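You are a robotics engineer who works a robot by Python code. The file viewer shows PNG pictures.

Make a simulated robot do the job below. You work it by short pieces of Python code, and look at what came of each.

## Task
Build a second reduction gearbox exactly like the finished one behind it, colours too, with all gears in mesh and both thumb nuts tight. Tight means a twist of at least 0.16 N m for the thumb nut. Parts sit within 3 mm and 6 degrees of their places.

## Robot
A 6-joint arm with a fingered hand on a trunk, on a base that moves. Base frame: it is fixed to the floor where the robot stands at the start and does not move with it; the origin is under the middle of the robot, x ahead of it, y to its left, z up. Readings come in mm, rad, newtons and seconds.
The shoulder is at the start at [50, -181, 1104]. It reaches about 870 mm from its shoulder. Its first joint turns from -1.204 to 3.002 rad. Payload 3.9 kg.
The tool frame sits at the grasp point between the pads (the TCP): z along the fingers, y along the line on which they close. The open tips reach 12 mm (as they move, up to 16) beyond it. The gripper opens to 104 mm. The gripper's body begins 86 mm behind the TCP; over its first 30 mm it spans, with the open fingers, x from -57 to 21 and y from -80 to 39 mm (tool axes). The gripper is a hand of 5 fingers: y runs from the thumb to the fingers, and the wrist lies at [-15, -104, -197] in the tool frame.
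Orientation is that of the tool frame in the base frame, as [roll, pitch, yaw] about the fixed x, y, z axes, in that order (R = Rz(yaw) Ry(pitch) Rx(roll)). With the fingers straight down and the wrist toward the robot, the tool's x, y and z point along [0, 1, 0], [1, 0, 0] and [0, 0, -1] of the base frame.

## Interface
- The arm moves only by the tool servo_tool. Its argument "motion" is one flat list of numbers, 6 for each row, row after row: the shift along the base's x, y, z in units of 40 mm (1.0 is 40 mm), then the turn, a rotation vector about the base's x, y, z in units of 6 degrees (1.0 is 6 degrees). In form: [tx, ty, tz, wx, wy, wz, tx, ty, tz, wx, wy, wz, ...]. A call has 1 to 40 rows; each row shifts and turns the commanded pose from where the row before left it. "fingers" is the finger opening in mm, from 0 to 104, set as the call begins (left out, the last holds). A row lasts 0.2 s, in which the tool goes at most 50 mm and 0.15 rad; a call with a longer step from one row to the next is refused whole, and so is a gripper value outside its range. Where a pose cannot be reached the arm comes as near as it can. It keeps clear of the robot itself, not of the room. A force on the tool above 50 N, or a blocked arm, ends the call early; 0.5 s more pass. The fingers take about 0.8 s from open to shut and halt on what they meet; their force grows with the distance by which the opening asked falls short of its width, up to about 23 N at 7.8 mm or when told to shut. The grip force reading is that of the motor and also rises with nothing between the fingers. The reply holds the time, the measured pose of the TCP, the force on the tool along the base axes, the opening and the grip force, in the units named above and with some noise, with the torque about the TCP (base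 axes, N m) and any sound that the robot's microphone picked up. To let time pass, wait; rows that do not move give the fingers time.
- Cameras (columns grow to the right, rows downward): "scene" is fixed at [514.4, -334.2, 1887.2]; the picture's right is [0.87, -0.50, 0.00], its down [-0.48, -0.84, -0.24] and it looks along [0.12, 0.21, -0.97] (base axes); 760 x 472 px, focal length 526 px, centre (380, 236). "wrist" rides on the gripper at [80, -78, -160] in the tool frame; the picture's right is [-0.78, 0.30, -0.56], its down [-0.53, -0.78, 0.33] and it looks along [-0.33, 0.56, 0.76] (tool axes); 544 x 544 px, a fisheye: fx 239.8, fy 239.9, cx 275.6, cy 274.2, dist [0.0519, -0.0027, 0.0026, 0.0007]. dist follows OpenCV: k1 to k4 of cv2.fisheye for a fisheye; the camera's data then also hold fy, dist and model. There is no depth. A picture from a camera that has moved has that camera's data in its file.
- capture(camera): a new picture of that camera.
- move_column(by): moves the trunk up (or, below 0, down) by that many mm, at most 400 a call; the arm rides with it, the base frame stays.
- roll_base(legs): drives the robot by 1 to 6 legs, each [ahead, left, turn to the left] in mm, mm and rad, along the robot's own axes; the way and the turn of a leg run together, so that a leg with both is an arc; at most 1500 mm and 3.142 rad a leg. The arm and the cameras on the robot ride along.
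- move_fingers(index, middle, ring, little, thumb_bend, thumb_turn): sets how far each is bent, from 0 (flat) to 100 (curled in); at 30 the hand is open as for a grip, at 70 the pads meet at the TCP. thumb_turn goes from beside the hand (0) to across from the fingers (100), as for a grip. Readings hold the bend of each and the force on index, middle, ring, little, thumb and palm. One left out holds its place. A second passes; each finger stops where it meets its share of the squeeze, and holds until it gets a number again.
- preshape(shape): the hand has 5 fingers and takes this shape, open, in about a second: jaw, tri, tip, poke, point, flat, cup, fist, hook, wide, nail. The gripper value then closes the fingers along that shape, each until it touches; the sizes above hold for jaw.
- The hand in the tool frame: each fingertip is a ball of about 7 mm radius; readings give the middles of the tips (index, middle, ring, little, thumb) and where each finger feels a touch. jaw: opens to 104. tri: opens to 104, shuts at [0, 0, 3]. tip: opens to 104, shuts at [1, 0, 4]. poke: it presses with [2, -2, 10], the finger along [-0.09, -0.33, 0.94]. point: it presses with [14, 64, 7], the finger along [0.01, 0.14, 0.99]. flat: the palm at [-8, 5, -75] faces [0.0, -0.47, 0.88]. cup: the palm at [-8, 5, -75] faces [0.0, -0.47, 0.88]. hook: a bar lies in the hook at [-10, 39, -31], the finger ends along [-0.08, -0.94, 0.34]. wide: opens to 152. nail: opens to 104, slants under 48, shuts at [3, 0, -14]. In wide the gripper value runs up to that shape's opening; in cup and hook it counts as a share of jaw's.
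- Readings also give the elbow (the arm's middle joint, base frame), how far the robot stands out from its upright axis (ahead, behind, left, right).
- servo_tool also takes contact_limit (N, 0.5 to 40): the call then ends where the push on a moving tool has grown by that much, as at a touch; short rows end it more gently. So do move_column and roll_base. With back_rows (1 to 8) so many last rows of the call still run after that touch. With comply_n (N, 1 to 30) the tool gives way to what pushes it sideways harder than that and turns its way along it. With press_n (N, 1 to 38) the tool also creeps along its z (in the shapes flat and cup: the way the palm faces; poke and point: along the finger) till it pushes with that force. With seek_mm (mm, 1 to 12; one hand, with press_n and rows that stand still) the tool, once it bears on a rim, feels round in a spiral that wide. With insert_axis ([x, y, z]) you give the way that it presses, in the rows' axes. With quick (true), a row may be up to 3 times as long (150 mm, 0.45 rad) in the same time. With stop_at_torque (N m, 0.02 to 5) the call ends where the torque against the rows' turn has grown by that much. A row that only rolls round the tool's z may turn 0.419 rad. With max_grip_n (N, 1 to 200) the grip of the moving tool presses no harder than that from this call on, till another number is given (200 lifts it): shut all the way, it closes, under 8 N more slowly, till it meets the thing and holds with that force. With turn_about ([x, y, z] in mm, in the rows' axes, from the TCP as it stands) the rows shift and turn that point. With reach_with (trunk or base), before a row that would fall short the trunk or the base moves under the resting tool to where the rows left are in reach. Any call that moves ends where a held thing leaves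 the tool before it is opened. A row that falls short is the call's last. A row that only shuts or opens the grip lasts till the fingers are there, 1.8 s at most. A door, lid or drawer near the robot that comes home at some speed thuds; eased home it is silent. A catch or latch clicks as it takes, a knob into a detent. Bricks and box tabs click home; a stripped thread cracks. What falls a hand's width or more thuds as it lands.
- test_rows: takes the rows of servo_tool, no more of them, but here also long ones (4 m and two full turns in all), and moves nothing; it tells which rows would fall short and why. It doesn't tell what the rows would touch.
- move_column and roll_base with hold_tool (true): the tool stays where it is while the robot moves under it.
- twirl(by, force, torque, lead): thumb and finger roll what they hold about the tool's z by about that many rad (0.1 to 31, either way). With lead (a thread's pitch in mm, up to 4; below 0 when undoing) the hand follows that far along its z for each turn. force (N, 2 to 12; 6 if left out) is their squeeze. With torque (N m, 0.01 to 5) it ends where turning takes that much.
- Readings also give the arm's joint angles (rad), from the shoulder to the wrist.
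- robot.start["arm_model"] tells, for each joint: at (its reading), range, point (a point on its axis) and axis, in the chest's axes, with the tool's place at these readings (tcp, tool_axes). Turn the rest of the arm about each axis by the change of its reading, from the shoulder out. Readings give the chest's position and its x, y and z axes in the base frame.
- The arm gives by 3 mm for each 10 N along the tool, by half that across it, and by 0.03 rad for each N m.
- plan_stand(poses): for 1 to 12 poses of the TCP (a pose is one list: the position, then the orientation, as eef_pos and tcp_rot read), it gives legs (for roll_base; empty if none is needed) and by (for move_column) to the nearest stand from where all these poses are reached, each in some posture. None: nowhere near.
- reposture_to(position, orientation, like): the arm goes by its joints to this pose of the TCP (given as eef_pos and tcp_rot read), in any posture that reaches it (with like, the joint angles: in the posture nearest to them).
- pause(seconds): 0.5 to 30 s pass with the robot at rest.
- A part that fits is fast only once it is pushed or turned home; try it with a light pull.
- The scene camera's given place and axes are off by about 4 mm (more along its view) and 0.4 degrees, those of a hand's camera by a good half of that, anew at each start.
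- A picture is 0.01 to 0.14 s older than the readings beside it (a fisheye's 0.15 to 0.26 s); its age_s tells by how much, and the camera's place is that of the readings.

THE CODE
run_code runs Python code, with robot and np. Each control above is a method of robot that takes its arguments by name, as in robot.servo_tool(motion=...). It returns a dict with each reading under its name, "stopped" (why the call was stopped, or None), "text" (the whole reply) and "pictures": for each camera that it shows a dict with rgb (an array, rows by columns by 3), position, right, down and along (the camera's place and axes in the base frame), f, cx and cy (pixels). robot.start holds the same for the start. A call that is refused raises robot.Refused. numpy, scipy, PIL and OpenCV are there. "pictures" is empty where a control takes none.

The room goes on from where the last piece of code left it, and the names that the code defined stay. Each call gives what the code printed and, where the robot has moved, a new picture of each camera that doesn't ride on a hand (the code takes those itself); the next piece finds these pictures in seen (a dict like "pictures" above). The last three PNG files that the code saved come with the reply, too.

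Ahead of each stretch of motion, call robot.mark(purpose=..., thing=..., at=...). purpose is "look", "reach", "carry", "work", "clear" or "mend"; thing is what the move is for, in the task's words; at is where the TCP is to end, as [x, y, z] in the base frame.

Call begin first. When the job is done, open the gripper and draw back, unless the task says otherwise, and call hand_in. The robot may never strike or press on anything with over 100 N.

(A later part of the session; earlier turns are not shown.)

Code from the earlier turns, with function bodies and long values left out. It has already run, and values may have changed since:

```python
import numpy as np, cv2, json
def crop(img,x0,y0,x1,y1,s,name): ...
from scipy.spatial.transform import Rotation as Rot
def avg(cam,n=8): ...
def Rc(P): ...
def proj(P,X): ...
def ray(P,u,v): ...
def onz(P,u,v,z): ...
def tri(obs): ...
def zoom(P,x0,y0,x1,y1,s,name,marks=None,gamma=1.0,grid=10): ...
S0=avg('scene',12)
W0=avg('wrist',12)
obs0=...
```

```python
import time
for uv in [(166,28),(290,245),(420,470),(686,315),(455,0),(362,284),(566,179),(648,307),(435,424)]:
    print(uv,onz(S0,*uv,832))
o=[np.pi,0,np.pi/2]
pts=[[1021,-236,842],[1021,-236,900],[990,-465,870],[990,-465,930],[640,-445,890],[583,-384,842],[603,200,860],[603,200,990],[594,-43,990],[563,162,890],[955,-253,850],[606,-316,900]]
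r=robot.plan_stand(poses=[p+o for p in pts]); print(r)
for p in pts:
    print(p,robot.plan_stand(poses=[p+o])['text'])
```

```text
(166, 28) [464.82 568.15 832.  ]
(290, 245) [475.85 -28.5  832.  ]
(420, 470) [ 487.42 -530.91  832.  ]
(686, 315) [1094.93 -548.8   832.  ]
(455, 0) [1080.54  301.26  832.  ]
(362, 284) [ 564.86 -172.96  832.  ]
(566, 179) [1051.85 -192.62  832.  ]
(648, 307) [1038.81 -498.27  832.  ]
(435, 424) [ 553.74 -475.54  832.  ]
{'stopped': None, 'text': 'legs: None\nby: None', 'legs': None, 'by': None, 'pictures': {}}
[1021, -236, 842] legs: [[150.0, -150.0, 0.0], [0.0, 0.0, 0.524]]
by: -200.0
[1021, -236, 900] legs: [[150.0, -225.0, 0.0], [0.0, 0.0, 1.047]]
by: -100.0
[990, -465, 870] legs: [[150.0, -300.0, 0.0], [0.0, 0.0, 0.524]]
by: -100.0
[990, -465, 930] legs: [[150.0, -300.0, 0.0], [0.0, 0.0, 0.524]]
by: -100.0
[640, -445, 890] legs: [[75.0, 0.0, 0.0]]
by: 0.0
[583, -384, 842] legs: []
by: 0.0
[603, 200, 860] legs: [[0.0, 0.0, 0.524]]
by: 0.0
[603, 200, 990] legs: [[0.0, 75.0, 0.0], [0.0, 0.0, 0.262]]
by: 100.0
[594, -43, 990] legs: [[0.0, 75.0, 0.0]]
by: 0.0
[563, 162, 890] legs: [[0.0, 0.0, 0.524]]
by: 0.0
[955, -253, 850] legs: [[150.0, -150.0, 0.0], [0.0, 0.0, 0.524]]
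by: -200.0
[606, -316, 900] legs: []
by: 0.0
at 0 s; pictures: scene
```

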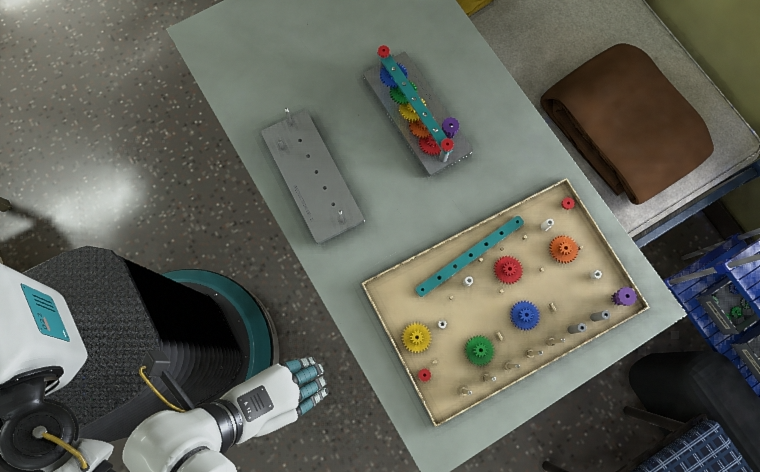

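```python
AM=robot.start['arm_model']
q0=np.array(AM['at']); PT=np.array(AM['point']); AX=np.array(AM['axis']); RG=np.array(AM['range'])
J=[0,1,3,4,5,6]
T_tcp=np.array(AM['tcp']); T_R=np.array(AM['tool_axes']).T
def fk(q,full=False):
    R=np.eye(3); t=np.zeros(3); pts=[];axs=[]
    for j in J:
        a=AX[j]/np.linalg.norm(AX[j]); pts.append(R@PT[j]+t); axs.append(R@a)
        Rj=cv2.Rodrigues(a*(q[j]-q0[j]))[0]; tj=PT[j]-Rj@PT[j]
        t=R@tj+t; R=R@Rj
    if full: return R@T_tcp+t,R@T_R,np.array(pts),np.array(axs)
    return R@T_tcp+t,R@T_R
def ik(p,R,qi,n=60):
    q=qi.copy()
    for i in range(n):
        pp,RR,pts,axs=fk(q,True)
        e=np.r_[p-pp,200*cv2.Rodrigues(R@RR.T)[0].ravel()]
        if np.linalg.norm(e)<0.3: break
        Jm=np.r_[np.cross(axs,pp-pts).T,200*axs.T]
        dq=np.linalg.solve(Jm.T@Jm+100*np.eye(6),Jm.T@e)
        dq*=min(1,0.4/np.abs(dq).max())
        q[J]=np.clip(q[J]+dq,RG[J,0],RG[J,1])
    return q,np.linalg.norm(e)
def Rdown(yaw_deg):
    return Rot.from_euler('xyz',[np.pi,0,np.pi/2+np.radians(yaw_deg)]).as_matrix()
CH0=np.array(robot.start['chest position']); CR0=np.array(robot.start['chest axes']).T
def reach(p,R,base=(0,0,0),ch=CH0,cr=CR0,qi=None):
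    Rb=Rot.from_euler('z',base[2]).as_matrix()
    c=Rb@ch+[base[0],base[1],0]; C=Rb@cr
    q,e=ik(C.T@(np.array(p)-c),C.T@R,q0.copy() if qi is None else qi)
    m=np.minimum(q-RG[:,0],RG[:,1]-q)[J].min()
    return q,e,m
print(PT,np.linalg.norm(PT[3]-PT[1]),np.linalg.norm(PT[5]-PT[3]))
for base in [(150,0,0),(150,-100,0),(170,-100,0.3)]:
  print(base)
  for p in [[1021,-236,842],[990,-465,870],[883,-455,880],[830,-450,890],[640,-445,890],[640,-445,960],[583,-384,842],[603,200,860],[603,200,990],[594,-43,990],[594,0,900],[955,-253,850]]:
    s=''
    for yaw in range(-60,61,15):
        q,e,m=reach(p,Rdown(yaw),base); s+=('  %5.2f'%m if e<1 else '  x%4d'%e)
    print(p,s)
```

```text
[[  38.3 -107.7    1.3]
 [  38.2 -177.4    1.5]
 [  75.8 -266.9  -19.7]
 [ 178.2 -475.5  -43.3]
 [ 214.3 -446.9   47.1]
 [ 228.4 -289.2  192.8]
 [ 268.1 -289.3  154.7]] 332.3712532695931 304.911364169983
(150, 0, 0)
[1021, -236, 842]   x 271  x 234  x 177  x 129  x 127  x 170  x 240  x 422  x 430
[990, -465, 870]   x 245  x 192  x 135  x 136  x 175  x 229  x 489  x 583  x 744
[883, -455, 880]   x 175  x 116  x  60  x  85  x 173  x 273  x 434  x 542  x 582
[830, -450, 890]   x 131  x  74  x  12  x  53  x 124  x 216  x 290  x 424  x 548
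[640, -445, 890]    0.09   0.32   0.55   0.29  x  16  x  99  x 174  x 243  x 316
[640, -445, 960]   x  19   0.14   0.37   0.36  x  19  x  92  x 162  x 229  x 300
[583, -384, 842]    0.05   0.34   0.44  x  14  x  38  x  45  x 131  x 206  x 261
[603, 200, 860]   x 656  x 648  x 628  x 475  x 383  x 322  x 203  x 191  x 207
[603, 200, 990]   x 685  x 678  x 520  x 383  x 295  x 239  x 156  x 157  x 180
[594, -43, 990]   x 304  x 272  x 259  x 269  x 250  x 157  x 121  x 111  x 130
[594, 0, 900]   x 309  x 258  x 213  x 182  x 174  x 165  x 124  x 134  x 159
[955, -253, 850]   x 250  x 244  x 152  x  98  x 104  x 209  x 290  x 503  x 478
(150, -100, 0)
[1021, -236, 842]   x 288  x 245  x 212  x 161  x 123  x 145  x 205  x 278  x 460
[990, -465, 870]   x 244  x 199  x 142  x 118  x 129  x 188  x 277  x 497  x 673
[883, -455, 880]   x 189  x 138  x  80  x  44  x 100  x 189  x 245  x 399  x 557
[830, -450, 890]   x 166  x 113  x  54  x  17  x  74  x 141  x 218  x 303  x 402
[640, -445, 890]   x  72  x   1   0.21   0.40   0.14  x  38  x 110  x 177  x 240
[640, -445, 960]   x 128  x  56   0.02   0.22   0.12  x  35  x 100  x 162  x 222
[583, -384, 842]   x 124  x  29   0.14   0.28   0.35   0.10  x  61  x 137  x 200
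[603, 200, 860]   x 685  x 678  x 674  x 674  x 677  x 683  x 518  x 249  x 252
[603, 200, 990]   x 714  x 707  x 703  x 703  x 706  x 598  x 269  x 228  x 236
[594, -43, 990]   x 326  x 263  x 207  x 169  x 158  x 154  x 148  x 150  x 159
[594, 0, 900]   x 419  x 354  x 289  x 231  x 184  x 143  x 133  x 150  x 181
[955, -253, 850]   x 264  x 242  x 195  x 133  x  98  x 129  x 273  x 528  x 451
(170, -100, 0.3)
[1021, -236, 842]   x 268  x 227  x 175  x 113  x  95  x 113  x 211  x 479  x 498
[990, -465, 870]   x 220  x 160  x  91  x  87  x 127  x 268  x 408  x 561  x 629
[883, -455, 880]   x  83  x  23   0.14   0.07  x  51  x 128  x 217  x 323  x 416
[830, -450, 890]   x  33   0.10   0.36   0.26  x   9  x  85  x 166  x 250  x 364
[640, -445, 890]   x  39  x  71  x 106  x 138  x 141  x 137  x 141  x 175  x 220
[640, -445, 960]   x  34  x  62  x  92  x 119  x 138  x 147  x 150  x 170  x 207
[583, -384, 842]   x   1  x  31  x  50  x  82  x 144  x 159  x 146  x 169  x 183
[603, 200, 860]   x 505  x 458  x 407  x 357  x 310  x 223  x 167  x 147  x 155
[603, 200, 990]   x 494  x 429  x 364  x 304  x 252  x 174  x 132  x 112  x 119
[594, -43, 990]   x 359  x 319  x 293  x 289  x 310  x 250  x 182  x 124  x  99
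[594, 0, 900]   x 361  x 310  x 262  x 223  x 199  x 198  x 139  x 101  x 113
[955, -253, 850]   x 217  x 173  x 121  x  62  x  24  x  89  x 168  x 267  x 348
at 0 s; pictures: none, as the robot has not moved
```

```python
def rodb(a,th):
    K=np.array([[0,-a[2],a[1]],[a[2],0,-a[0]],[-a[1],a[0],0]])
    return np.eye(3)+np.sin(th)[:,None,None]*K+(1-np.cos(th))[:,None,None]*(K@K)
AXn=AX/np.maximum(np.linalg.norm(AX,axis=1),1e-9)[:,None]
def fkb(Q):
    n=len(Q); R=np.tile(np.eye(3),(n,1,1)); t=np.zeros((n,3)); pts=[];axs=[]
    for i,j in enumerate(J):
        pts.append(R@PT[j]+t); axs.append(R@AXn[j])
        Rj=rodb(AXn[j],Q[:,i]-q0[j]); tj=PT[j]-Rj@PT[j]
        t=np.einsum('nij,nj->ni',R,tj)+t; R=R@Rj
    return R@T_tcp+t,R@T_R,np.stack(pts,1),np.stack(axs,1)
def ikb(P,Rt,Q,n=40):
    Q=Q.copy()
    for it in range(n):
        pp,RR,pts,axs=fkb(Q)
        e=np.c_[P-pp,200*Rot.from_matrix(Rt@RR.transpose(0,2,1)).as_rotvec()]
        Jm=np.concatenate([np.cross(axs,pp[:,None]-pts),200*axs],2)
        dq=np.linalg.solve(Jm@Jm.transpose(0,2,1)+60*np.eye(6),(Jm@e[:,:,None]))[:,:,0]
        dq*=np.minimum(1,0.35/np.maximum(np.abs(dq).max(1),1e-9))[:,None]
        Q=np.clip(Q+dq,RG[J,0],RG[J,1])
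    return Q,np.linalg.norm(e,axis=1),pts
def reachb(Ps,Rs,base,ch=CH0,cr=CR0,seed=None):
    Rb=Rot.from_euler('z',base[2]).as_matrix(); c=Rb@ch+[base[0],base[1],0]; C=Rb@cr
    P=(np.array(Ps,float)-c)@C; Rt=C.T@np.array(Rs)
    sd=np.array([1.1,0.8,1.2,-2.0,1.4,-2.0]) if seed is None else seed
    Q,e,pts=ikb(P,Rt,np.tile(sd,(len(P),1)))
    m=np.minimum(Q-RG[J,0],RG[J,1]-Q).min(1)
    return Q,e,m,pts@C.T+c
yaws=list(range(-60,136,15))
def table(base,pl,**kw):
    print(base,'yaws',yaws)
    Ps=[p for p in pl for y in yaws]; Rs=[Rdown(y) for p in pl for y in yaws]
    Q,e,m,pts=reachb(Ps,Rs,base,**kw); k=0
    for p in pl:
        s=''; best=None
        for y in yaws:
            s+=(' %5.2f'%m[k] if e[k]<1 else '  x%3d'%e[k])
            if e[k]<1 and (best is None or m[k]>m[best]): best=k
            k+=1
        print('%18s'%str(p),s,'' if best is None else (str(np.round(Q[best],1))+str(pts[best,2].round())))
pl=[[1021,-236,842],[990,-465,870],[883,-455,880],[830,-450,890],[640,-445,890],[640,-445,960],[583,-384,842],[603,200,860],[603,200,990],[594,-43,990],[594,0,900],[955,-253,850]]
for b in [(170,-150,0.5),(170,-200,0.8),(170,-200,1.05),(170,-100,0.8)]:
    table(b,pl)
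```

```text
(170, -150, 0.5) yaws [-60, -45, -30, -15, 0, 15, 30, 45, 60, 75, 90, 105, 120, 135]
 [1021, -236, 842]   x266  x194  x139  x 79  x 30  x 98  x182  x272  x463  x552  x644  x708  x754  x777 
  [990, -465, 870]   x138  x 73  x  5  x 14  x 94  x198  x369  x509  x590  x650  x652  x673  x695  x724 
  [883, -455, 880]   0.00  0.23  0.47  0.43  0.10  x 70  x160  x252  x364  x472  x572  x629  x655  x683 [ 0.5  1.3  1.4 -2.4  1.4 -2.3][ 507. -534. 1025.]
  [830, -450, 890]   0.14  0.44  x 22  x 57  x 72  x 82  x134  x218  x282  x401  x451  x502  x584  x637 [ 0.3  1.4  1.6 -2.3  1.6 -1.9][ 491. -556. 1069.]
  [640, -445, 890]   x 95  x121  x150  x182  x212  x235  x228  x230  x236  x297  x323  x353  x479  x586 
  [640, -445, 960]   x 93  x111  x134  x159  x182  x201  x210  x214  x229  x253  x298  x327  x544  x575 
  [583, -384, 842]   x 33  x 49  x 57  x 74  x 86  x115  x209  x188  x191  x219  x244  x350  x352  x409 
   [603, 200, 860]   x463  x418  x373  x329  x264  x210  x173  x152  x151  x164  x191  x233  x281  x342 
   [603, 200, 990]   x442  x392  x341  x294  x242  x195  x155  x125  x114  x126  x159  x199  x247  x309 
   [594, -43, 990]   x407  x370  x345  x340  x346  x270  x214  x127  x 80  x 75  x109  x158  x216  x284 
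     [594, 0, 900]   x398  x351  x308  x273  x252  x215  x131  x 68  x 72  x101  x142  x191  x246  x310 
  [955, -253, 850]   x187  x142  x 90  x 29  0.06  x 50  x123  x209  x314  x536  x528  x583  x634  x684 [ 0.9  0.7  1.2 -2.7  1.4 -2.9][ 579. -374.  947.]
(170, -200, 0.8) yaws [-60, -45, -30, -15, 0, 15, 30, 45, 60, 75, 90, 105, 120, 135]
 [1021, -236, 842]   x180  x125  x 66  0.00  0.11  x 47  x135  x248  x448  x553  x625  x678  x683  x704 [ 0.9  0.9  0.9 -2.6  1.2 -2.9][ 636. -367.  986.]
  [990, -465, 870]   0.02  0.64  0.62  x 10  x 35  x131  x265  x399  x495  x532  x553  x569  x589  x615 [-0.5  1.9  0.8 -1.5  0.9 -2. ][ 622. -447. 1169.]
  [883, -455, 880]   x 74  x119  x166  x210  x237  x227  x198  x226  x323  x408  x475  x530  x576  x599 
  [830, -450, 890]   x142  x179  x218  x254  x275  x286  x281  x240  x274  x351  x439  x482  x521  x564 
  [640, -445, 890]   x155  x166  x177  x201  x229  x259  x281  x310  x322  x326  x335  x343  x368  x422 
  [640, -445, 960]   x229  x191  x191  x196  x201  x212  x232  x256  x292  x304  x317  x331  x368  x396 
  [583, -384, 842]   x 74  x 81  x 95  x116  x141  x169  x201  x235  x246  x262  x269  x298  x310  x352 
   [603, 200, 860]   x492  x449  x408  x371  x334  x298  x219  x152  x105  x106  x148  x196  x250  x311 
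   [603, 200, 990]   x483  x438  x398  x364  x337  x308  x227  x142  x 84  x 86  x124  x169  x220  x279 
   [594, -43, 990]   x500  x470  x458  x499  x391  x310  x191  x 92  x 24  0.04  x 43  x 95  x148  x214 [ 0.9  0.8  2.2 -1.9  1.9 -3. ][ 622. -323.  940.]
     [594, 0, 900]   x460  x443  x420  x343  x263  x183  x 89  x 27  0.06  x 27  x 78  x132  x185  x247 [ 0.6  0.5  2.3 -2.4  1.9 -2.9][ 559. -293.  860.]
  [955, -253, 850]   x100  x 49  0.04  0.25  0.40  0.08  x 64  x154  x252  x364  x528  x601  x653  x681 [ 0.5  1.2  1.3 -2.4  1.3 -2.6][ 608. -449.  998.]
(170, -200, 1.05) yaws [-60, -45, -30, -15, 0, 15, 30, 45, 60, 75, 90, 105, 120, 135]
 [1021, -236, 842]   x 67  0.05  0.33  0.65  x  2  x 19  x121  x251  x414  x515  x549  x569  x587  x610 [ 0.3  1.4  1.  -2.2  1.1 -2.3][ 655. -380. 1064.]
  [990, -465, 870]   x 39  x 62  x187  x165  x166  x216  x274  x332  x421  x488  x511  x527  x552  x581 
  [883, -455, 880]   x303  x343  x381  x411  x431  x455  x465  x462  x420  x389  x449  x508  x573  x575 
  [830, -450, 890]   x306  x321  x358  x386  x416  x437  x455  x463  x461  x434  x443  x492  x537  x587 
  [640, -445, 890]   x220  x233  x250  x265  x283  x298  x318  x345  x357  x400  x414  x436  x457  x456 
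  [640, -445, 960]   x402  x426  x443  x481  x405  x444  x412  x443  x395  x360  x372  x404  x433  x420 
  [583, -384, 842]   x120  x125  x145  x176  x215  x250  x279  x299  x293  x335  x349  x354  x362  x376 
   [603, 200, 860]   x559  x506  x452  x397  x298  x214  x141  x 73  x 10  x 50  x 99  x154  x213  x273 
   [603, 200, 990]   x565  x522  x495  x470  x402  x281  x172  x 85  x 26  x 41  x 82  x130  x184  x244 
   [594, -43, 990]   x595  x795  x910  x128  x332  x211  x 38  x  6  x 26  x 39  x 46  x 79  x136  x194 
     [594, 0, 900]   x773  x568  x426  x316  x220  x132  x 20  0.11  0.17  x 18  x 28  x 96  x164  x210 [ 0.2  1.6  2.3 -2.   1.2 -2.3][ 655. -386. 1106.]
  [955, -253, 850]   0.25  x 11  x 53  x 95  x127  x140  x104  x162  x274  x371  x480  x550  x574  x595 [ 0.4  1.4  1.2 -2.5  1.8 -1.6][ 656. -370. 1049.]
(170, -100, 0.8) yaws [-60, -45, -30, -15, 0, 15, 30, 45, 60, 75, 90, 105, 120, 135]
 [1021, -236, 842]   x124  x 58  0.04  0.27  0.00  x 83  x195  x350  x502  x594  x604  x622  x641  x668 [ 0.8  1.1  0.9 -2.6  1.2 -2.7][ 625. -317. 1003.]
  [990, -465, 870]   0.34  0.55  x  2  x 33  x135  x284  x383  x495  x513  x528  x539  x558  x581  x608 [-0.5  1.8  0.6 -1.4  0.9 -2.3][ 610. -376. 1137.]
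  [883, -455, 880]   x154  x212  x252  x276  x237  x196  x279  x334  x410  x500  x520  x549  x578  x605 
  [830, -450, 890]   x232  x285  x322  x352  x371  x359  x363  x312  x331  x425  x491  x530  x562  x599 
  [640, -445, 890]   x253  x263  x270  x290  x320  x342  x379  x406  x413  x417  x423  x461  x457  x540 
  [640, -445, 960]   x385  x318  x297  x301  x303  x300  x319  x324  x359  x398  x393  x415  x442  x614 
  [583, -384, 842]   x148  x160  x184  x217  x251  x282  x307  x334  x354  x336  x366  x377  x417  x418 
   [603, 200, 860]   x452  x425  x394  x361  x328  x248  x159  x 84  x 50  x 83  x127  x176  x229  x284 
   [603, 200, 990]   x474  x433  x398  x372  x359  x324  x209  x110  x 67  x 70  x101  x145  x197  x258 
   [594, -43, 990]   x693  x853  x 79  x435  x290  x143  0.05  x 13  x 26  x 33  x 60  x114  x175  x196 [ 0.8  1.3  2.5 -1.9  1.9 -2.1][ 616. -360. 1050.]
     [594, 0, 900]   x664  x488  x365  x262  x172  x 89  0.01  0.06  0.14  x 10  x 66  x135  x184  x227 [ 0.2  1.6  2.4 -1.9  1.1 -2.5][ 593. -400. 1107.]
  [955, -253, 850]   x 10  0.19  0.44  0.72  x 17  x 29  x124  x210  x338  x472  x566  x622  x618  x647 [ 0.1  1.5  1.2 -2.1  1.1 -2.3][ 593. -400. 1087.]
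at 0 s; pictures: none, as the robot has not moved
```

```python
seedsA=[np.array(s) for s in ([1.1,0.8,1.2,-2.0,1.4,-2.0],[0.3,1.4,1.6,-2.0,1.2,-2.0],[0.6,0.1,1.6,-2.6,1.6,-2.8],[-0.5,1.7,1.2,-1.5,1.0,-2.0])]
seedsB=[np.array(s) for s in ([1.1,0.8,1.2,1.0,-1.4,1.0],[0.3,1.4,1.6,1.0,-1.2,1.0],[0.6,0.1,1.6,0.2,-1.4,0.2],[0.6,0.0,1.6,-0.5,-1.4,-0.5])]
def reachm(Ps,Rs,base,seeds,**kw):
    out=None
    for sd in seeds:
        Q,e,m,pts=reachb(Ps,Rs,base,seed=sd,**kw); sc=np.where(e<1,m,-e)
        if out is None: out=[Q,sc,pts]
        else:
            b=sc>out[1]; out[0][b]=Q[b]; out[1][b]=sc[b]; out[2][b]=pts[b]
    return out
def table(base,pl,seeds,**kw):
    print(base,'yaws',yaws)
    Ps=[p for p in pl for y in yaws]; Rs=[Rdown(y) for p in pl for y in yaws]
    Q,sc,pts=reachm(Ps,Rs,base,seeds,**kw); k=0
    for p in pl:
        s=''; best=None
        for y in yaws:
            s+=(' %5.2f'%sc[k] if sc[k]>=0 else '     .')
            if sc[k]>=0 and (best is None or sc[k]>sc[best]): best=k
            k+=1
        print('%18s'%str(p),s,'' if best is None else (str(np.round(Q[best],1))+str(pts[best,2].round())))
yaws=list(range(-75,106,15))
for b in [(0,0,0),(150,0,0.2),(170,-100,0.5)]:
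    table(b,pl,seedsA); table(b,pl,seedsB)
```

```text
.     .     .     .     . [ 0.7  0.7  1.6 -2.8  1.6 -2.7][ 211. -392.  905.]
   [603, 200, 860]      .     .     .     .     .     .     .     .     .     .     .     .     . 
   [603, 200, 990]      .     .     .     .     .     .     .     .     .     .     .     .     . 
   [594, -43, 990]      .     .     .     .     .     .     .     .     .     .     .     .     . 
     [594, 0, 900]      .     .     .     .     .     .     .     .     .     .     .     .     . 
  [955, -253, 850]      .     .     .     .     .     .     .     .     .     .     .     .     . 
(0, 0, 0) yaws [-75, -60, -45, -30, -15, 0, 15, 30, 45, 60, 75, 90, 105]
 [1021, -236, 842]      .     .     .     .     .     .     .     .     .     .     .     .     . 
  [990, -465, 870]      .     .     .     .     .     .     .     .     .     .     .     .     . 
  [883, -455, 880]      .     .     .     .     .     .     .     .     .     .     .     .     . 
  [830, -450, 890]      .     .     .     .     .     .     .     .     .     .     .     .     . 
  [640, -445, 890]   0.31  0.35  0.39  0.42  0.45  0.45  0.43  0.38  0.31     .     .     .     . [ 1.   0.5  1.3  0.5 -1.6 -0.1][ 284. -347.  938.]
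  [640, -445, 960]   0.22  0.25  0.28  0.30  0.31  0.32  0.30  0.26  0.22     .     .     .     . [ 1.2  0.5  1.3  0.5 -1.7 -0.1][ 308. -345.  975.]
  [583, -384, 842]   0.17  0.23  0.28  0.33  0.38  0.42  0.44  0.41  0.32  0.19  0.05     .     . [ 0.7  0.6  1.7  0.7 -1.6 -0.2][ 218. -366.  886.]
   [603, 200, 860]      .     .     .     .     .     .     .     .     .     .     .     .     . 
   [603, 200, 990]      .     .     .     .     .     .     .     .     .     .     .     .     . 
   [594, -43, 990]      .     .     .     .     .     .     .     .     .     .     .     .     . 
     [594, 0, 900]      .     .     .     .     .     .     .     .     .  0.03  0.00     .     . [ 1.  -0.4  1.5  0.2 -1.9 -0.7][299. -62. 922.]
  [955, -253, 850]      .     .     .     .     .     .     .     .     .     .     .     .     . 
(150, 0, 0.2) yaws [-75, -60, -45, -30, -15, 0, 15, 30, 45, 60, 75, 90, 105]
 [1021, -236, 842]      .     .     .     .     .     .     .     .     .     .     .     .     . 
  [990, -465, 870]      .     .     .     .     .     .     .     .     .     .     .     .     . 
  [883, -455, 880]      .  0.06  0.14  0.10     .     .     .     .     .     .     .     .     . [-1.   2.4  0.7 -0.7  0.7 -2.5][ 515. -333. 1178.]
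  [830, -450, 890]   0.08  0.15  0.23  0.31     .     .     .     .     .     .     .     .     . [-0.7  2.3  1.1 -1.   0.5 -2.6][ 458. -386. 1221.]
  [640, -445, 890]   0.41     .     .     .     .     .     .     .     .     .     .     .     . [ 0.1  1.7  1.8 -2.1  1.6 -1.4][ 331. -485. 1142.]
  [640, -445, 960]   0.36     .     .     .     .     .     .     .     .     .     .     .     . [ 0.2  1.8  1.8 -2.   1.6 -1.5][ 324. -479. 1184.]
  [583, -384, 842]      .     .     .     .     .     .     .     .     .     .     .     .     . 
   [603, 200, 860]      .     .     .     .     .     .     .     .     .     .     .     .     . 
   [603, 200, 990]      .     .     .     .     .     .     .     .     .     .     .     .     . 
   [594, -43, 990]      .     .     .     .     .     .     .     .     .     .     .     .     . 
     [594, 0, 900]      .     .     .     .     .     .     .     .     .     .     .     .     . 
  [955, -253, 850]      .     .     .     .     .     .     .     .     .     .     .     .     . 
(150, 0, 0.2) yaws [-75, -60, -45, -30, -15, 0, 15, 30, 45, 60, 75, 90, 105]
 [1021, -236, 842]      .     .     .     .     .     .     .     .     .     .     .     .     . 
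  [990, -465, 870]      .     .     .     .     .     .     .     .     .     .     .     .     . 
  [883, -455, 880]   0.19  0.60  0.65  0.67  0.69  0.69  0.42     .     .     .     .     .     . [ 1.2  0.7  0.8  0.5 -1.3 -0.3][ 513. -321. 1005.]
  [830, -450, 890]   0.32  0.36  0.42  0.48  0.53  0.56  0.53  0.45  0.31     .     .     .     . [ 0.9  0.8  1.3  0.7 -1.4 -0. ][ 454. -370.  959.]
  [640, -445, 890]      .     .     .     .     .     .     .     .     .     .     .  0.21     . [ 0.5  1.3  1.4  1.9 -1.8 -1.4][ 351. -474. 1045.]
  [640, -445, 960]      .     .     .     .     .     .     .     .     .     .     .  0.01     . [ 0.7  1.3  1.4  1.9 -2.  -1.3][ 368. -468. 1052.]
  [583, -384, 842]      .     .     .     .     .     .     .     .     .     .     .     .     . 
   [603, 200, 860]      .     .     .     .     .     .     .     .     .     .     .     .     . 
   [603, 200, 990]      .     .     .     .     .     .     .     .     .     .     .     .     . 
   [594, -43, 990]      .     .     .     .     .     .     .     .     .     .     .     .     . 
     [594, 0, 900]      .     .     .     .     .     .     .     .     .     .     .     .     . 
  [955, -253, 850]      .     .  0.06  0.48  0.60  0.60  0.43     .     .     .     .     .     . [ 1.3  0.3  0.6  0.1 -1.2 -0. ][ 551. -196. 1005.]
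(170, -100, 0.5) yaws [-75, -60, -45, -30, -15, 0, 15, 30, 45, 60, 75, 90, 105]
 [1021, -236, 842]      .     .     .     .     .     .     .     .     .     .     .     .     . 
  [990, -465, 870]      .     .  0.01  0.09     .     .     .     .     .     .     .     .     . [-1.1  2.2  0.5 -0.5  0.6 -2.8][ 597. -381. 1144.]
  [883, -455, 880]   0.36  0.45  0.57  0.73     .     .     .     .     .     .     .     .     . [-0.2  1.8  1.2 -1.7  0.9 -2.2][ 506. -488. 1175.]
  [830, -450, 890]   0.51  0.69     .     .     .     .     .     .     .     .     .     .     . [-0.2  1.9  1.4 -1.9  1.3 -1.5][ 503. -485. 1192.]
  [640, -445, 890]      .     .     .     .     .     .     .     .     .     .     .     .     . 
  [640, -445, 960]      .     .     .     .     .     .     .     .     .     .     .     .     . 
  [583, -384, 842]      .     .     .     .     .     .     .     .     .     .     .     .     . 
   [603, 200, 860]      .     .     .     .     .     .     .     .     .     .     .     .     . 
   [603, 200, 990]      .     .     .     .     .     .     .     .     .     .     .     .     . 
   [594, -43, 990]      .     .     .     .     .     .     .     .     .     .     .     .     . 
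     [594, 0, 900]      .     .     .     .     .     .     .     .     .     .     .     .     . 
  [955, -253, 850]      .     .     .  0.04  0.12  0.12     .     .     .     .     .     .     . [-0.9  2.4  1.1 -1.   0.4 -2.3][ 605. -311. 1216.]
(170, -100, 0.5) yaws [-75, -60, -45, -30, -15, 0, 15, 30, 45, 60, 75, 90, 105]
 [1021, -236, 842]      .     .     .  0.47  0.64  0.70  0.64  0.25     .     .     .     .     . [ 1.2  0.5  0.7  0.1 -1.2  0.2][ 611. -231.  985.]
  [990, -465, 870]      .     .  0.50  0.66  0.69  0.58     .     .     .     .     .     .     . [ 1.1  0.8  0.7  0.3 -1.2  0.2][ 597. -349. 1005.]
  [883, -455, 880]   0.12  0.21  0.36  0.88     .     .     .  0.94  0.66  0.35     .     .     . [ 0.   1.6  1.3  1.9 -0.8 -0.4][ 487. -511. 1119.]
  [830, -450, 890]   0.60  0.44     .     .     .     .     .     .     .     .  0.36  0.02     . [-0.3  1.9  1.7  1.2 -1.4  2.2][ 516. -473. 1195.]
  [640, -445, 890]      .     .     .     .     .     .     .     .     .     .     .     .     . 
  [640, -445, 960]      .     .     .     .     .     .     .     .     .     .     .     .     . 
  [583, -384, 842]      .     .     .     .     .     .     .     .     .     .     .     .     . 
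   [603, 200, 860]      .     .     .     .     .     .     .     .     .     .     .     .     . 
   [603, 200, 990]      .     .     .     .     .     .     .     .     .     .     .     .     . 
   [594, -43, 990]      .     .     .     .     .     .     .     .     .     .     .     .     . 
     [594, 0, 900]      .     .     .     .     .     .     .     .     .     .     .     .     . 
  [955, -253, 850]   0.34  0.36  0.41  0.46  0.51  0.56  0.59  0.58  0.54  0.46     .     .     . [ 0.9  0.6  1.3  0.5 -1.4  0. ][ 570. -309.  925.]
at 0 s; pictures: none, as the robot has not moved
```

```python
parts_px={'shaft1':((469.4,392.3),897),'shaft2':((493.5,378.3),897),'shaft3':((517.3,365.5),897),'shaft4':((540.3,352.2),897),'shaft5':((562.5,339.5),897),
'pil1':((581.7,327.2),885),'pil2':((605.6,314.3),885),'knob':((627.1,295.4),880),'sp2':((597.2,273.7),850),'sp1':((442,323.7),842),'sp3':((468.8,280),858),'sp4':((549.6,221.7),866),
'red':((509.5,268.3),850),'blue':((526.3,314.3),850),'green':((480.4,349.7),850),'yellow':((416.6,336.9),850),'orange':((565.6,247.4),850),'nut1':((424.2,374.6),843),'nut2':((568,202.5),843),'bridge':((470.6,254.7),841)}
PP={k:onz(S0,*v[0],v[1]) for k,v in parts_px.items()}
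for k,v in PP.items(): print(k,v)
tg=dict(PP); tg.update({'A':np.array([603,200,900.]),'B':np.array([594,-43,900.]),'Ah':np.array([603,200,980.]),'Bh':np.array([594,-43,980.]),'post':np.array([563,162,890.]),'h1':np.array([601,160,860.]),'h5':np.array([594,0,860.])})
names=list(tg); yw=list(range(-75,91,15))
Ps=[tg[k] for k in names for y in yw]; Rs=[Rdown(y) for k in names for y in yw]
res=[]
t0=time.time()
for dz in (0,120):
  for bx in (80,170):
    for by in (-100,0,100,200,300):
      for h in (0,0.3,0.6,0.9):
        Q,sc,pts=reachm(Ps,Rs,(bx,by,h),seedsB[:3],ch=CH0+[0,0,dz])
        sc=np.where(pts[:,2,2]>960,sc,-1).reshape(len(names),-1).max(1)
        ok=sc>0.1
        res.append((dz,bx,by,h,ok[-7:].sum(),ok[:-7].sum(),[n for n,o_ in zip(names,ok) if o_]))
print(time.time()-t0)
for r in sorted(res,key=lambda r:-(r[4]*3+r[5]))[:15]: print(r)
print()
for r in sorted(res,key=lambda r:-(r[5]))[:8]: print(r)
```

```text
shaft1 [ 633.42 -451.44  897.  ]
shaft2 [ 684.47 -452.55  897.  ]
shaft3 [ 734.52 -455.2   897.  ]
shaft4 [ 784.37 -456.39  897.  ]
shaft5 [ 832.92 -457.76  897.  ]
pil1 [ 881.15 -458.46  885.  ]
pil2 [ 934.41 -461.17  885.  ]
knob [ 993.57 -452.92  880.  ]
sp2 [ 981.96 -391.49  850.  ]
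sp1 [ 662.34 -321.44  842.  ]
sp3 [ 750.73 -275.04  858.  ]
sp4 [ 953.59 -256.    866.  ]
red [ 835.93 -295.1   850.  ]
blue [ 814.17 -388.23  850.  ]
green [ 699.56 -400.77  850.  ]
yellow [ 605.2  -318.64  850.  ]
orange [ 958.01 -315.61  850.  ]
nut1 [ 581.98 -387.    843.  ]
nut2 [1020.18 -238.92  843.  ]
bridge [ 785.52 -231.87  841.  ]
60.94592475891113
(0, 80, 300, 0.3, np.int64(7), np.int64(6), ['shaft1', 'sp1', 'sp3', 'yellow', 'nut1', 'bridge', 'A', 'B', 'Ah', 'Bh', 'post', 'h1', 'h5'])
(120, 80, 300, 0.3, np.int64(7), np.int64(5), ['sp1', 'sp3', 'yellow', 'nut1', 'bridge', 'A', 'B', 'Ah', 'Bh', 'post', 'h1', 'h5'])
(120, 80, -100, 0.6, np.int64(4), np.int64(11), ['shaft3', 'shaft4', 'shaft5', 'pil1', 'sp1', 'sp3', 'red', 'blue', 'green', 'yellow', 'bridge', 'A', 'B', 'Ah', 'Bh'])
(120, 170, 300, 0.3, np.int64(5), np.int64(8), ['shaft1', 'shaft2', 'sp1', 'sp3', 'red', 'green', 'yellow', 'bridge', 'A', 'Ah', 'post', 'h1', 'h5'])
(0, 80, 200, 0.3, np.int64(4), np.int64(10), ['shaft1', 'shaft2', 'shaft3', 'sp1', 'sp3', 'red', 'green', 'yellow', 'nut1', 'bridge', 'B', 'Bh', 'post', 'h5'])
(0, 170, 300, 0, np.int64(4), np.int64(9), ['shaft1', 'shaft2', 'sp1', 'sp3', 'red', 'green', 'yellow', 'nut1', 'bridge', 'B', 'Bh', 'post', 'h5'])
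(0, 80, 100, 0.6, np.int64(4), np.int64(8), ['shaft1', 'shaft4', 'shaft5', 'sp3', 'red', 'blue', 'green', 'bridge', 'A', 'Bh', 'post', 'h1'])
(120, 80, 100, 0.6, np.int64(4), np.int64(8), ['shaft3', 'shaft4', 'sp1', 'sp3', 'red', 'blue', 'green', 'bridge', 'B', 'Ah', 'post', 'h5'])
(120, 80, 200, 0.6, np.int64(4), np.int64(8), ['shaft2', 'shaft3', 'sp1', 'sp3', 'red', 'green', 'yellow', 'bridge', 'A', 'Ah', 'h1', 'h5'])
(120, 80, 0, 0.9, np.int64(5), np.int64(4), ['pil1', 'sp4', 'red', 'bridge', 'A', 'Ah', 'post', 'h1', 'h5'])
(120, 170, 100, 0.3, np.int64(2), np.int64(13), ['shaft1', 'shaft2', 'shaft3', 'shaft4', 'shaft5', 'pil1', 'sp1', 'sp3', 'sp4', 'red', 'blue', 'green', 'bridge', 'B', 'h5'])
(0, 80, 100, 0.3, np.int64(2), np.int64(12), ['shaft1', 'shaft2', 'shaft3', 'shaft4', 'sp1', 'sp3', 'red', 'blue', 'green', 'yellow', 'nut1', 'bridge', 'Bh', 'h5'])
(120, 80, 100, 0.3, np.int64(2), np.int64(12), ['shaft1', 'shaft2', 'shaft3', 'shaft4', 'sp1', 'sp3', 'red', 'blue', 'green', 'yellow', 'nut1', 'bridge', 'B', 'Bh'])
(120, 170, 0, 0.3, np.int64(1), np.int64(15), ['shaft2', 'shaft3', 'shaft4', 'shaft5', 'pil1', 'pil2', 'sp1', 'sp3', 'sp4', 'red', 'blue', 'green', 'yellow', 'orange', 'bridge', 'B'])
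(0, 80, -100, 0.6, np.int64(2), np.int64(11), ['shaft3', 'shaft4', 'shaft5', 'pil1', 'sp1', 'sp3', 'sp4', 'red', 'blue', 'orange', 'bridge', 'B', 'Bh'])

(120, 170, -100, 0.3, np.int64(0), np.int64(17), ['shaft1', 'shaft2', 'shaft3', 'shaft4', 'shaft5', 'pil1', 'pil2', 'sp1', 'sp3', 'sp4', 'red', 'blue', 'green', 'yellow', 'orange', 'nut1', 'bridge'])
(120, 170, 0, 0.3, np.int64(1), np.int64(15), ['shaft2', 'shaft3', 'shaft4', 'shaft5', 'pil1', 'pil2', 'sp1', 'sp3', 'sp4', 'red', 'blue', 'green', 'yellow', 'orange', 'bridge', 'B'])
(0, 170, 0, 0.3, np.int64(0), np.int64(14), ['shaft2', 'shaft3', 'shaft4', 'shaft5', 'pil1', 'pil2', 'sp1', 'sp3', 'sp4', 'red', 'blue', 'green', 'orange', 'bridge'])
(120, 80, -100, 0.3, np.int64(0), np.int64(14), ['shaft1', 'shaft2', 'shaft3', 'shaft4', 'shaft5', 'pil1', 'sp1', 'sp3', 'red', 'blue', 'green', 'yellow', 'nut1', 'bridge'])
(120, 170, -100, 0.6, np.int64(1), np.int64(14), ['shaft4', 'shaft5', 'pil1', 'pil2', 'knob', 'sp2', 'sp1', 'sp3', 'sp4', 'red', 'blue', 'orange', 'nut2', 'bridge', 'B'])
(120, 170, 0, 0, np.int64(0), np.int64(14), ['shaft1', 'shaft2', 'shaft3', 'shaft4', 'shaft5', 'pil1', 'sp1', 'sp3', 'red', 'blue', 'green', 'yellow', 'nut1', 'bridge'])
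(0, 80, -100, 0.3, np.int64(0), np.int64(13), ['shaft1', 'shaft2', 'shaft3', 'shaft4', 'shaft5', 'pil1', 'sp1', 'red', 'blue', 'green', 'yellow', 'nut1', 'bridge'])
(0, 170, -100, 0, np.int64(0), np.int64(13), ['shaft1', 'shaft2', 'shaft4', 'shaft5', 'pil1', 'pil2', 'sp4', 'red', 'blue', 'green', 'yellow', 'orange', 'nut1'])
at 0 s; pictures: none, as the robot has not moved
```

```python
xs=list(range(400,851,50)); ys=list(range(-550,1,50))
for dz in (0,100):
  for yaw in (0,-20):
    print('dz',dz,'yaw',yaw,'cols y',ys)
    outs=[]
    for z in (845,990):
        Ps=[[x,y,z] for x in xs for y in ys]; Rs=[Rdown(yaw)]*len(Ps)
        outs.append(reachm(Ps,Rs,(0,0,0),seedsB[:1]+seedsB[2:3],ch=CH0+[0,0,dz]))
    sc=np.minimum(outs[0][1],outs[1][1]).reshape(len(xs),-1); ez=outs[0][2][:,2,2].reshape(len(xs),-1)
    for i,x in enumerate(xs): print(x,' '.join(('%4.2f/%4d'%(s,e) if s>0 else '    .    ') for s,e in zip(sc[i],ez[i])))
```

```text
dz 0 yaw 0 cols y [-550, -500, -450, -400, -350, -300, -250, -200, -150, -100, -50, 0]
400     .         .         .         .         .         .         .         .         .         .         .         .    
450     .         .         .         .     0.17/ 990     .         .         .         .         .         .         .    
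500 0.52/1013 0.53/1013 0.43/ 976 0.23/ 920 0.01/ 864     .         .         .         .         .         .         .    
550 0.31/ 944 0.27/ 927 0.20/ 905 0.10/ 879     .         .         .         .         .         .         .         .    
600 0.34/ 949 0.27/ 924 0.20/ 902 0.13/ 883 0.06/ 866 0.01/ 854     .         .     0.02/ 858 0.00/ 871     .         .    
650 0.52/1001 0.38/ 955 0.30/ 927 0.24/ 907 0.19/ 892 0.15/ 882 0.13/ 876 0.13/ 877 0.15/ 881 0.07/ 890     .         .    
700     .         .     0.50/ 981 0.41/ 951 0.35/ 932 0.31/ 920 0.29/ 913 0.29/ 912 0.23/ 915 0.13/ 922 0.03/ 932     .    
750     .         .         .         .     0.57/1002 0.53/ 979 0.44/ 968 0.35/ 963 0.26/ 964 0.17/ 972 0.09/ 985 0.02/1007
800     .         .         .         .         .         .         .         .         .         .         .         .    
850     .         .         .         .         .         .         .         .         .         .         .         .    
dz 0 yaw -20 cols y [-550, -500, -450, -400, -350, -300, -250, -200, -150, -100, -50, 0]
400     .         .         .         .         .         .         .         .         .         .         .         .    
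450     .         .         .         .         .         .         .         .         .         .         .         .    
500 0.44/ 993 0.34/ 967 0.16/ 919     .         .         .         .         .         .         .         .         .    
550 0.28/ 925 0.19/ 905 0.09/ 881     .         .         .         .         .         .         .         .         .    
600 0.34/ 929 0.25/ 907 0.17/ 887 0.09/ 870 0.04/ 857 0.01/ 850 0.01/ 850 0.04/ 855 0.06/ 866     .         .         .    
650 0.50/ 967 0.39/ 936 0.30/ 914 0.24/ 897 0.19/ 886 0.16/ 879 0.15/ 877 0.16/ 880 0.12/ 888 0.01/ 898     .         .    
700     .     0.57/ 998 0.50/ 961 0.42/ 939 0.36/ 925 0.32/ 917 0.31/ 913 0.27/ 915 0.16/ 920 0.07/ 930     .         .    
750     .         .         .     0.41/1020 0.55/ 989 0.46/ 974 0.38/ 967 0.29/ 966 0.20/ 971 0.12/ 983 0.05/1002     .    
800     .         .         .         .         .         .         .         .         .         .         .         .    
850     .         .         .         .         .         .         .         .         .         .         .         .    
dz 100 yaw 0 cols y [-550, -500, -450, -400, -350, -300, -250, -200, -150, -100, -50, 0]
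400     .         .         .         .         .         .         .         .         .         .         .         .    
450     .         .         .         .         .     0.11/ 903     .         .         .         .         .         .    
500 0.84/1037 0.67/1024 0.53/ 998 0.43/ 963 0.30/ 926 0.09/ 898     .         .     0.00/ 904     .         .         .    
550 0.57/1009 0.54/ 990 0.46/ 968 0.35/ 945 0.23/ 923 0.13/ 906 0.08/ 898 0.08/ 900 0.08/ 911     .         .         .    
600 0.53/1023 0.48/ 994 0.42/ 972 0.35/ 953 0.27/ 936 0.22/ 924 0.19/ 919 0.19/ 919 0.14/ 926     .         .         .    
650     .     0.55/1032 0.48/1000 0.42/ 978 0.37/ 963 0.33/ 952 0.31/ 946 0.31/ 946 0.19/ 950 0.07/ 959     .         .    
700     .         .     0.52/1071 0.56/1028 0.51/1006 0.47/ 992 0.44/ 984 0.34/ 982 0.23/ 985 0.12/ 992 0.03/1004     .    
750     .         .         .         .         .     0.51/1068 0.44/1049 0.35/1043 0.26/1044 0.17/1053 0.09/1072     .    
800     .         .         .         .         .         .         .         .         .         .         .         .    
850     .         .         .         .         .         .         .         .         .         .         .         .    
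dz 100 yaw -20 cols y [-550, -500, -450, -400, -350, -300, -250, -200, -150, -100, -50, 0]
400     .         .         .         .         .         .         .         .         .         .         .         .    
450     .         .         .         .     0.13/ 911     .         .     0.02/ 894     .         .         .         .    
500 0.74/1017 0.60/ 995 0.47/ 965 0.25/ 931 0.08/ 903     .     0.01/ 885 0.09/ 897     .         .         .         .    
550 0.53/ 990 0.44/ 970 0.34/ 948 0.23/ 927 0.14/ 910 0.10/ 900 0.10/ 899 0.15/ 907     .         .         .         .    
600 0.53/1000 0.45/ 977 0.37/ 957 0.30/ 941 0.24/ 928 0.21/ 921 0.21/ 919 0.20/ 924 0.05/ 934     .         .         .    
650 0.65/1049 0.55/1009 0.47/ 985 0.41/ 968 0.36/ 956 0.33/ 949 0.33/ 946 0.24/ 949 0.11/ 956     .         .         .    
700     .         .     0.64/1041 0.56/1014 0.51/ 998 0.47/ 988 0.37/ 984 0.26/ 985 0.16/ 991 0.06/1001     .         .    
750     .         .         .         .     0.33/1088 0.46/1058 0.38/1048 0.29/1047 0.20/1053 0.12/1069 0.03/1122     .    
800     .         .         .         .         .         .         .         .         .         .         .         .    
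850     .         .         .         .         .         .         .         .         .         .         .         .
at 0 s; pictures: none, as the robot has not moved
```

```python
print(onz(S0,3,205,0),onz(S0,3,205,400))
robot.mark(purpose='reach',thing='shaft',at=[633,-451,890])
r=robot.move_column(by=120); print(r['text'])
r=robot.preshape(shape='tip'); print(r['text'])
W=avg('wrist',3); zoom(W,0,0,544,544,2,'a.png',grid=50)
```

```text
[-418.94  886.16    0.  ] [-221.12  627.5   400.  ]
clock: 1.9
eef_pos: [358.6, -283.9, 1207.5]
tcp_rot: [3.074, -0.002, 1.568]
ft_force: [-0.2, -0.6, 0.4]
ft_torque: [0.03, -0.02, 0.0]
finger_gap: 103.7
grasp_force: 0.0
shape: jaw
bend: [30.0, 30.0, 30.0, 30.0, 30.0, 97.0]
finger forces: [0.1, 0.0, 0.1, 0.0, 0.0, 0.1]
fingertips: [[5.3, 58.0, 2.8], [-10.4, 59.1, 4.4], [-27.7, 58.7, -0.2], [-42.9, 57.5, -18.5], [0.1, -59.0, 1.6]]
joint angles: [0.984, 1.082, 0.0, 2.166, -1.855, 2.032, -2.557]
elbow: [164.4, -472.7, 1166.4]
trunk travel left (down, up): [-335.0, 122.0]
robot x, y, heading: [1.3, 0.2, -0.0]
stands out: [432.0, 284.0, 284.0, 557.0]
chest position: [-18.4, -4.7, 1232.0]
chest axes: [[0.9992, 0.0002, -0.0403], [0.0, 1.0, 0.0036], [0.0403, -0.0036, 0.9992]]
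the hand was carried 16.0 mm aside
clock: 2.8
eef_pos: [358.4, -283.2, 1207.8]
tcp_rot: [3.073, -0.004, 1.569]
ft_force: [0.5, 0.6, 0.8]
ft_torque: [0.01, 0.03, -0.02]
finger_gap: 97.5
grasp_force: 0.1
shape: tip
bend: [31.0, 90.0, 92.0, 92.0, 30.0, 97.0]
finger forces: [0.0, 0.0, 0.1, 0.1, 0.0, 0.1]
fingertips: [[1.1, 58.2, 1.8], [-9.3, -3.7, -43.3], [-26.3, -8.0, -51.6], [-36.2, -9.7, -55.0], [0.1, -59.0, 1.6]]
joint angles: [0.988, 1.08, 0.0, 2.166, -1.857, 2.035, -2.557]
elbow: [165.1, -473.7, 1165.6]
trunk travel left (down, up): [-335.0, 122.0]
robot x, y, heading: [1.3, 0.2, -0.0]
stands out: [426.0, 284.0, 284.0, 557.0]
chest position: [-18.4, -4.6, 1231.9]
chest axes: [[0.9992, 0.0001, -0.0402], [0.0, 1.0, 0.0035], [0.0402, -0.0035, 0.9992]]
at 4 s; pictures: scene, a.png
```

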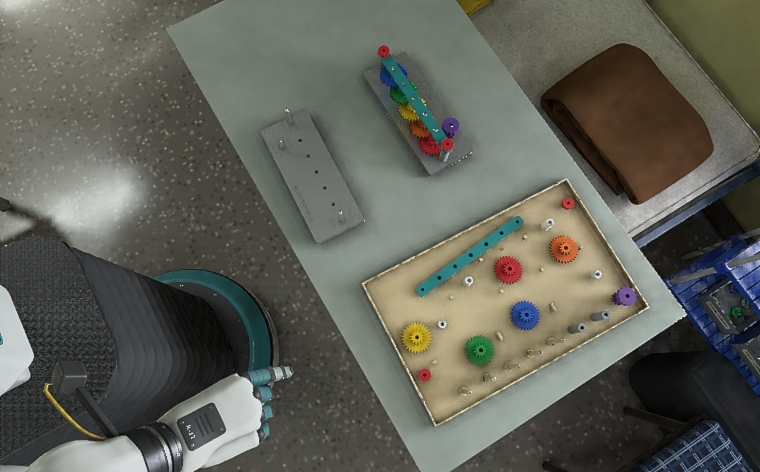

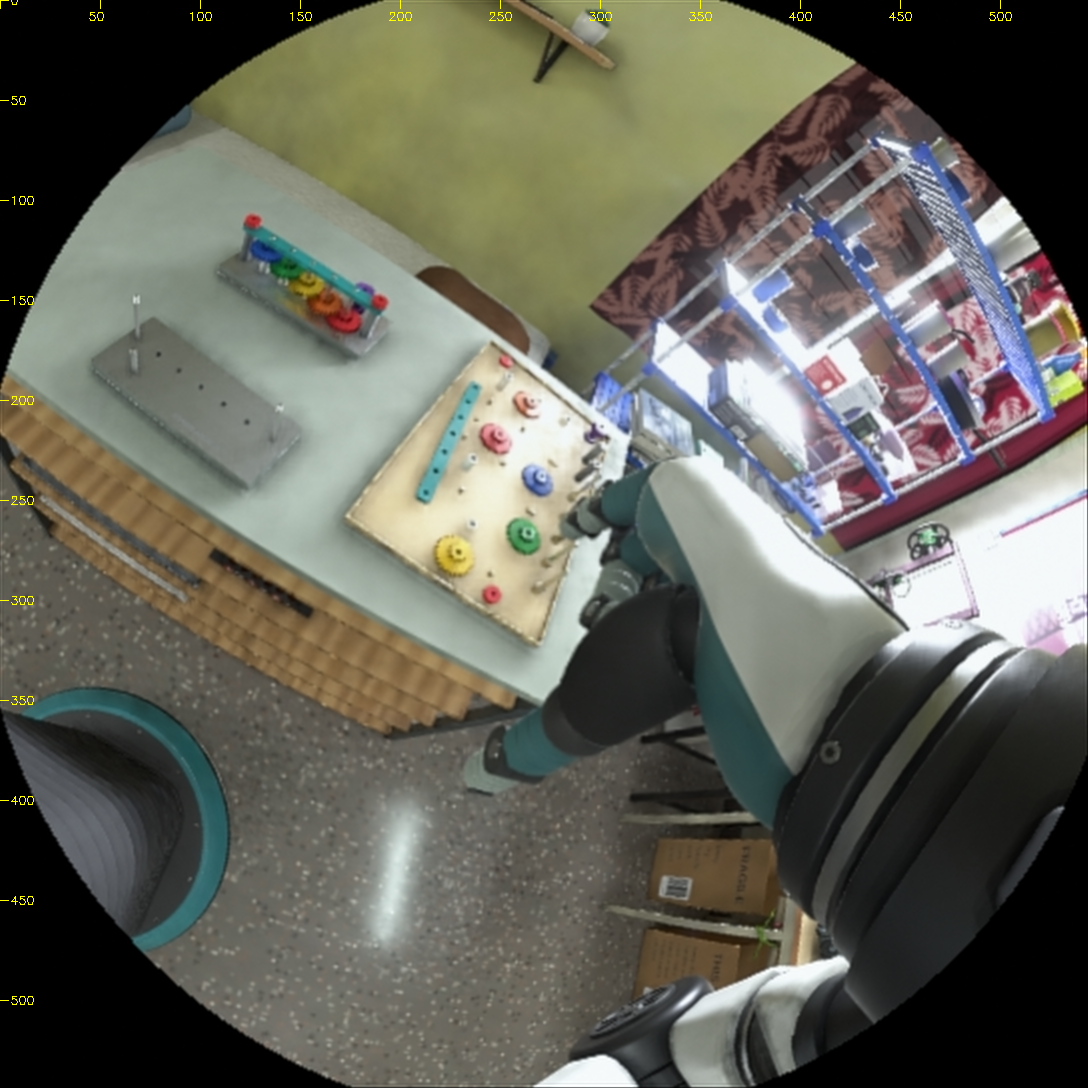

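```python
W1=avg('wrist',10)
last=r
CH=np.array([-18.4-1.3,-4.6,1231.9]); CR=np.array(r['chest axes']).T
Q,sc,pts=reachm([[620,-420,1030]],[Rdown(0)],(0,0,0),seedsB[:1],ch=CH,cr=CR); print(Q,sc,pts[0,2])
like=[Q[0,0],Q[0,1],0,*Q[0,2:]]
r=robot.reposture_to(position=[620,-420,1030],orientation=[np.pi,0,np.pi/2],like=[float(x) for x in like]); print(r['text']); last=r
W2=avg('wrist',10); zoom(W2,0,0,544,544,2,'a.png',grid=50)
```

```text
[[ 0.93  0.46  1.32  0.44 -1.59 -0.11]] [0.42] [ 268.44 -327.77 1067.63]
clock: 20.1
eef_pos: [618.9, -419.6, 1029.7]
tcp_rot: [-3.141, -0.003, 1.572]
ft_force: [-1.2, -1.0, 0.4]
ft_torque: [-0.01, 0.0, -0.04]
finger_gap: 97.5
grasp_force: 0.0
shape: tip
bend: [31.0, 93.0, 95.0, 96.0, 30.0, 97.0]
finger forces: [0.0, 0.0, 0.0, 0.0, 0.1, 0.0]
fingertips: [[1.1, 58.2, 1.8], [-8.2, -3.8, -46.6], [-25.0, -7.3, -55.1], [-36.0, -7.9, -61.6], [0.4, -60.2, 1.8]]
joint angles: [0.913, 0.463, 0.0, 1.36, 0.45, -1.606, -0.094]
elbow: [266.9, -331.1, 1066.5]
trunk travel left (down, up): [-335.0, 122.0]
robot x, y, heading: [1.3, 0.2, -0.0]
stands out: [686.0, 284.0, 284.0, 483.0]
chest position: [-16.7, -3.6, 1233.4]
chest axes: [[0.9991, 0.0001, -0.0414], [0.0, 1.0, 0.0032], [0.0414, -0.0032, 0.9991]]
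at 25 s; pictures: scene, a.png
```

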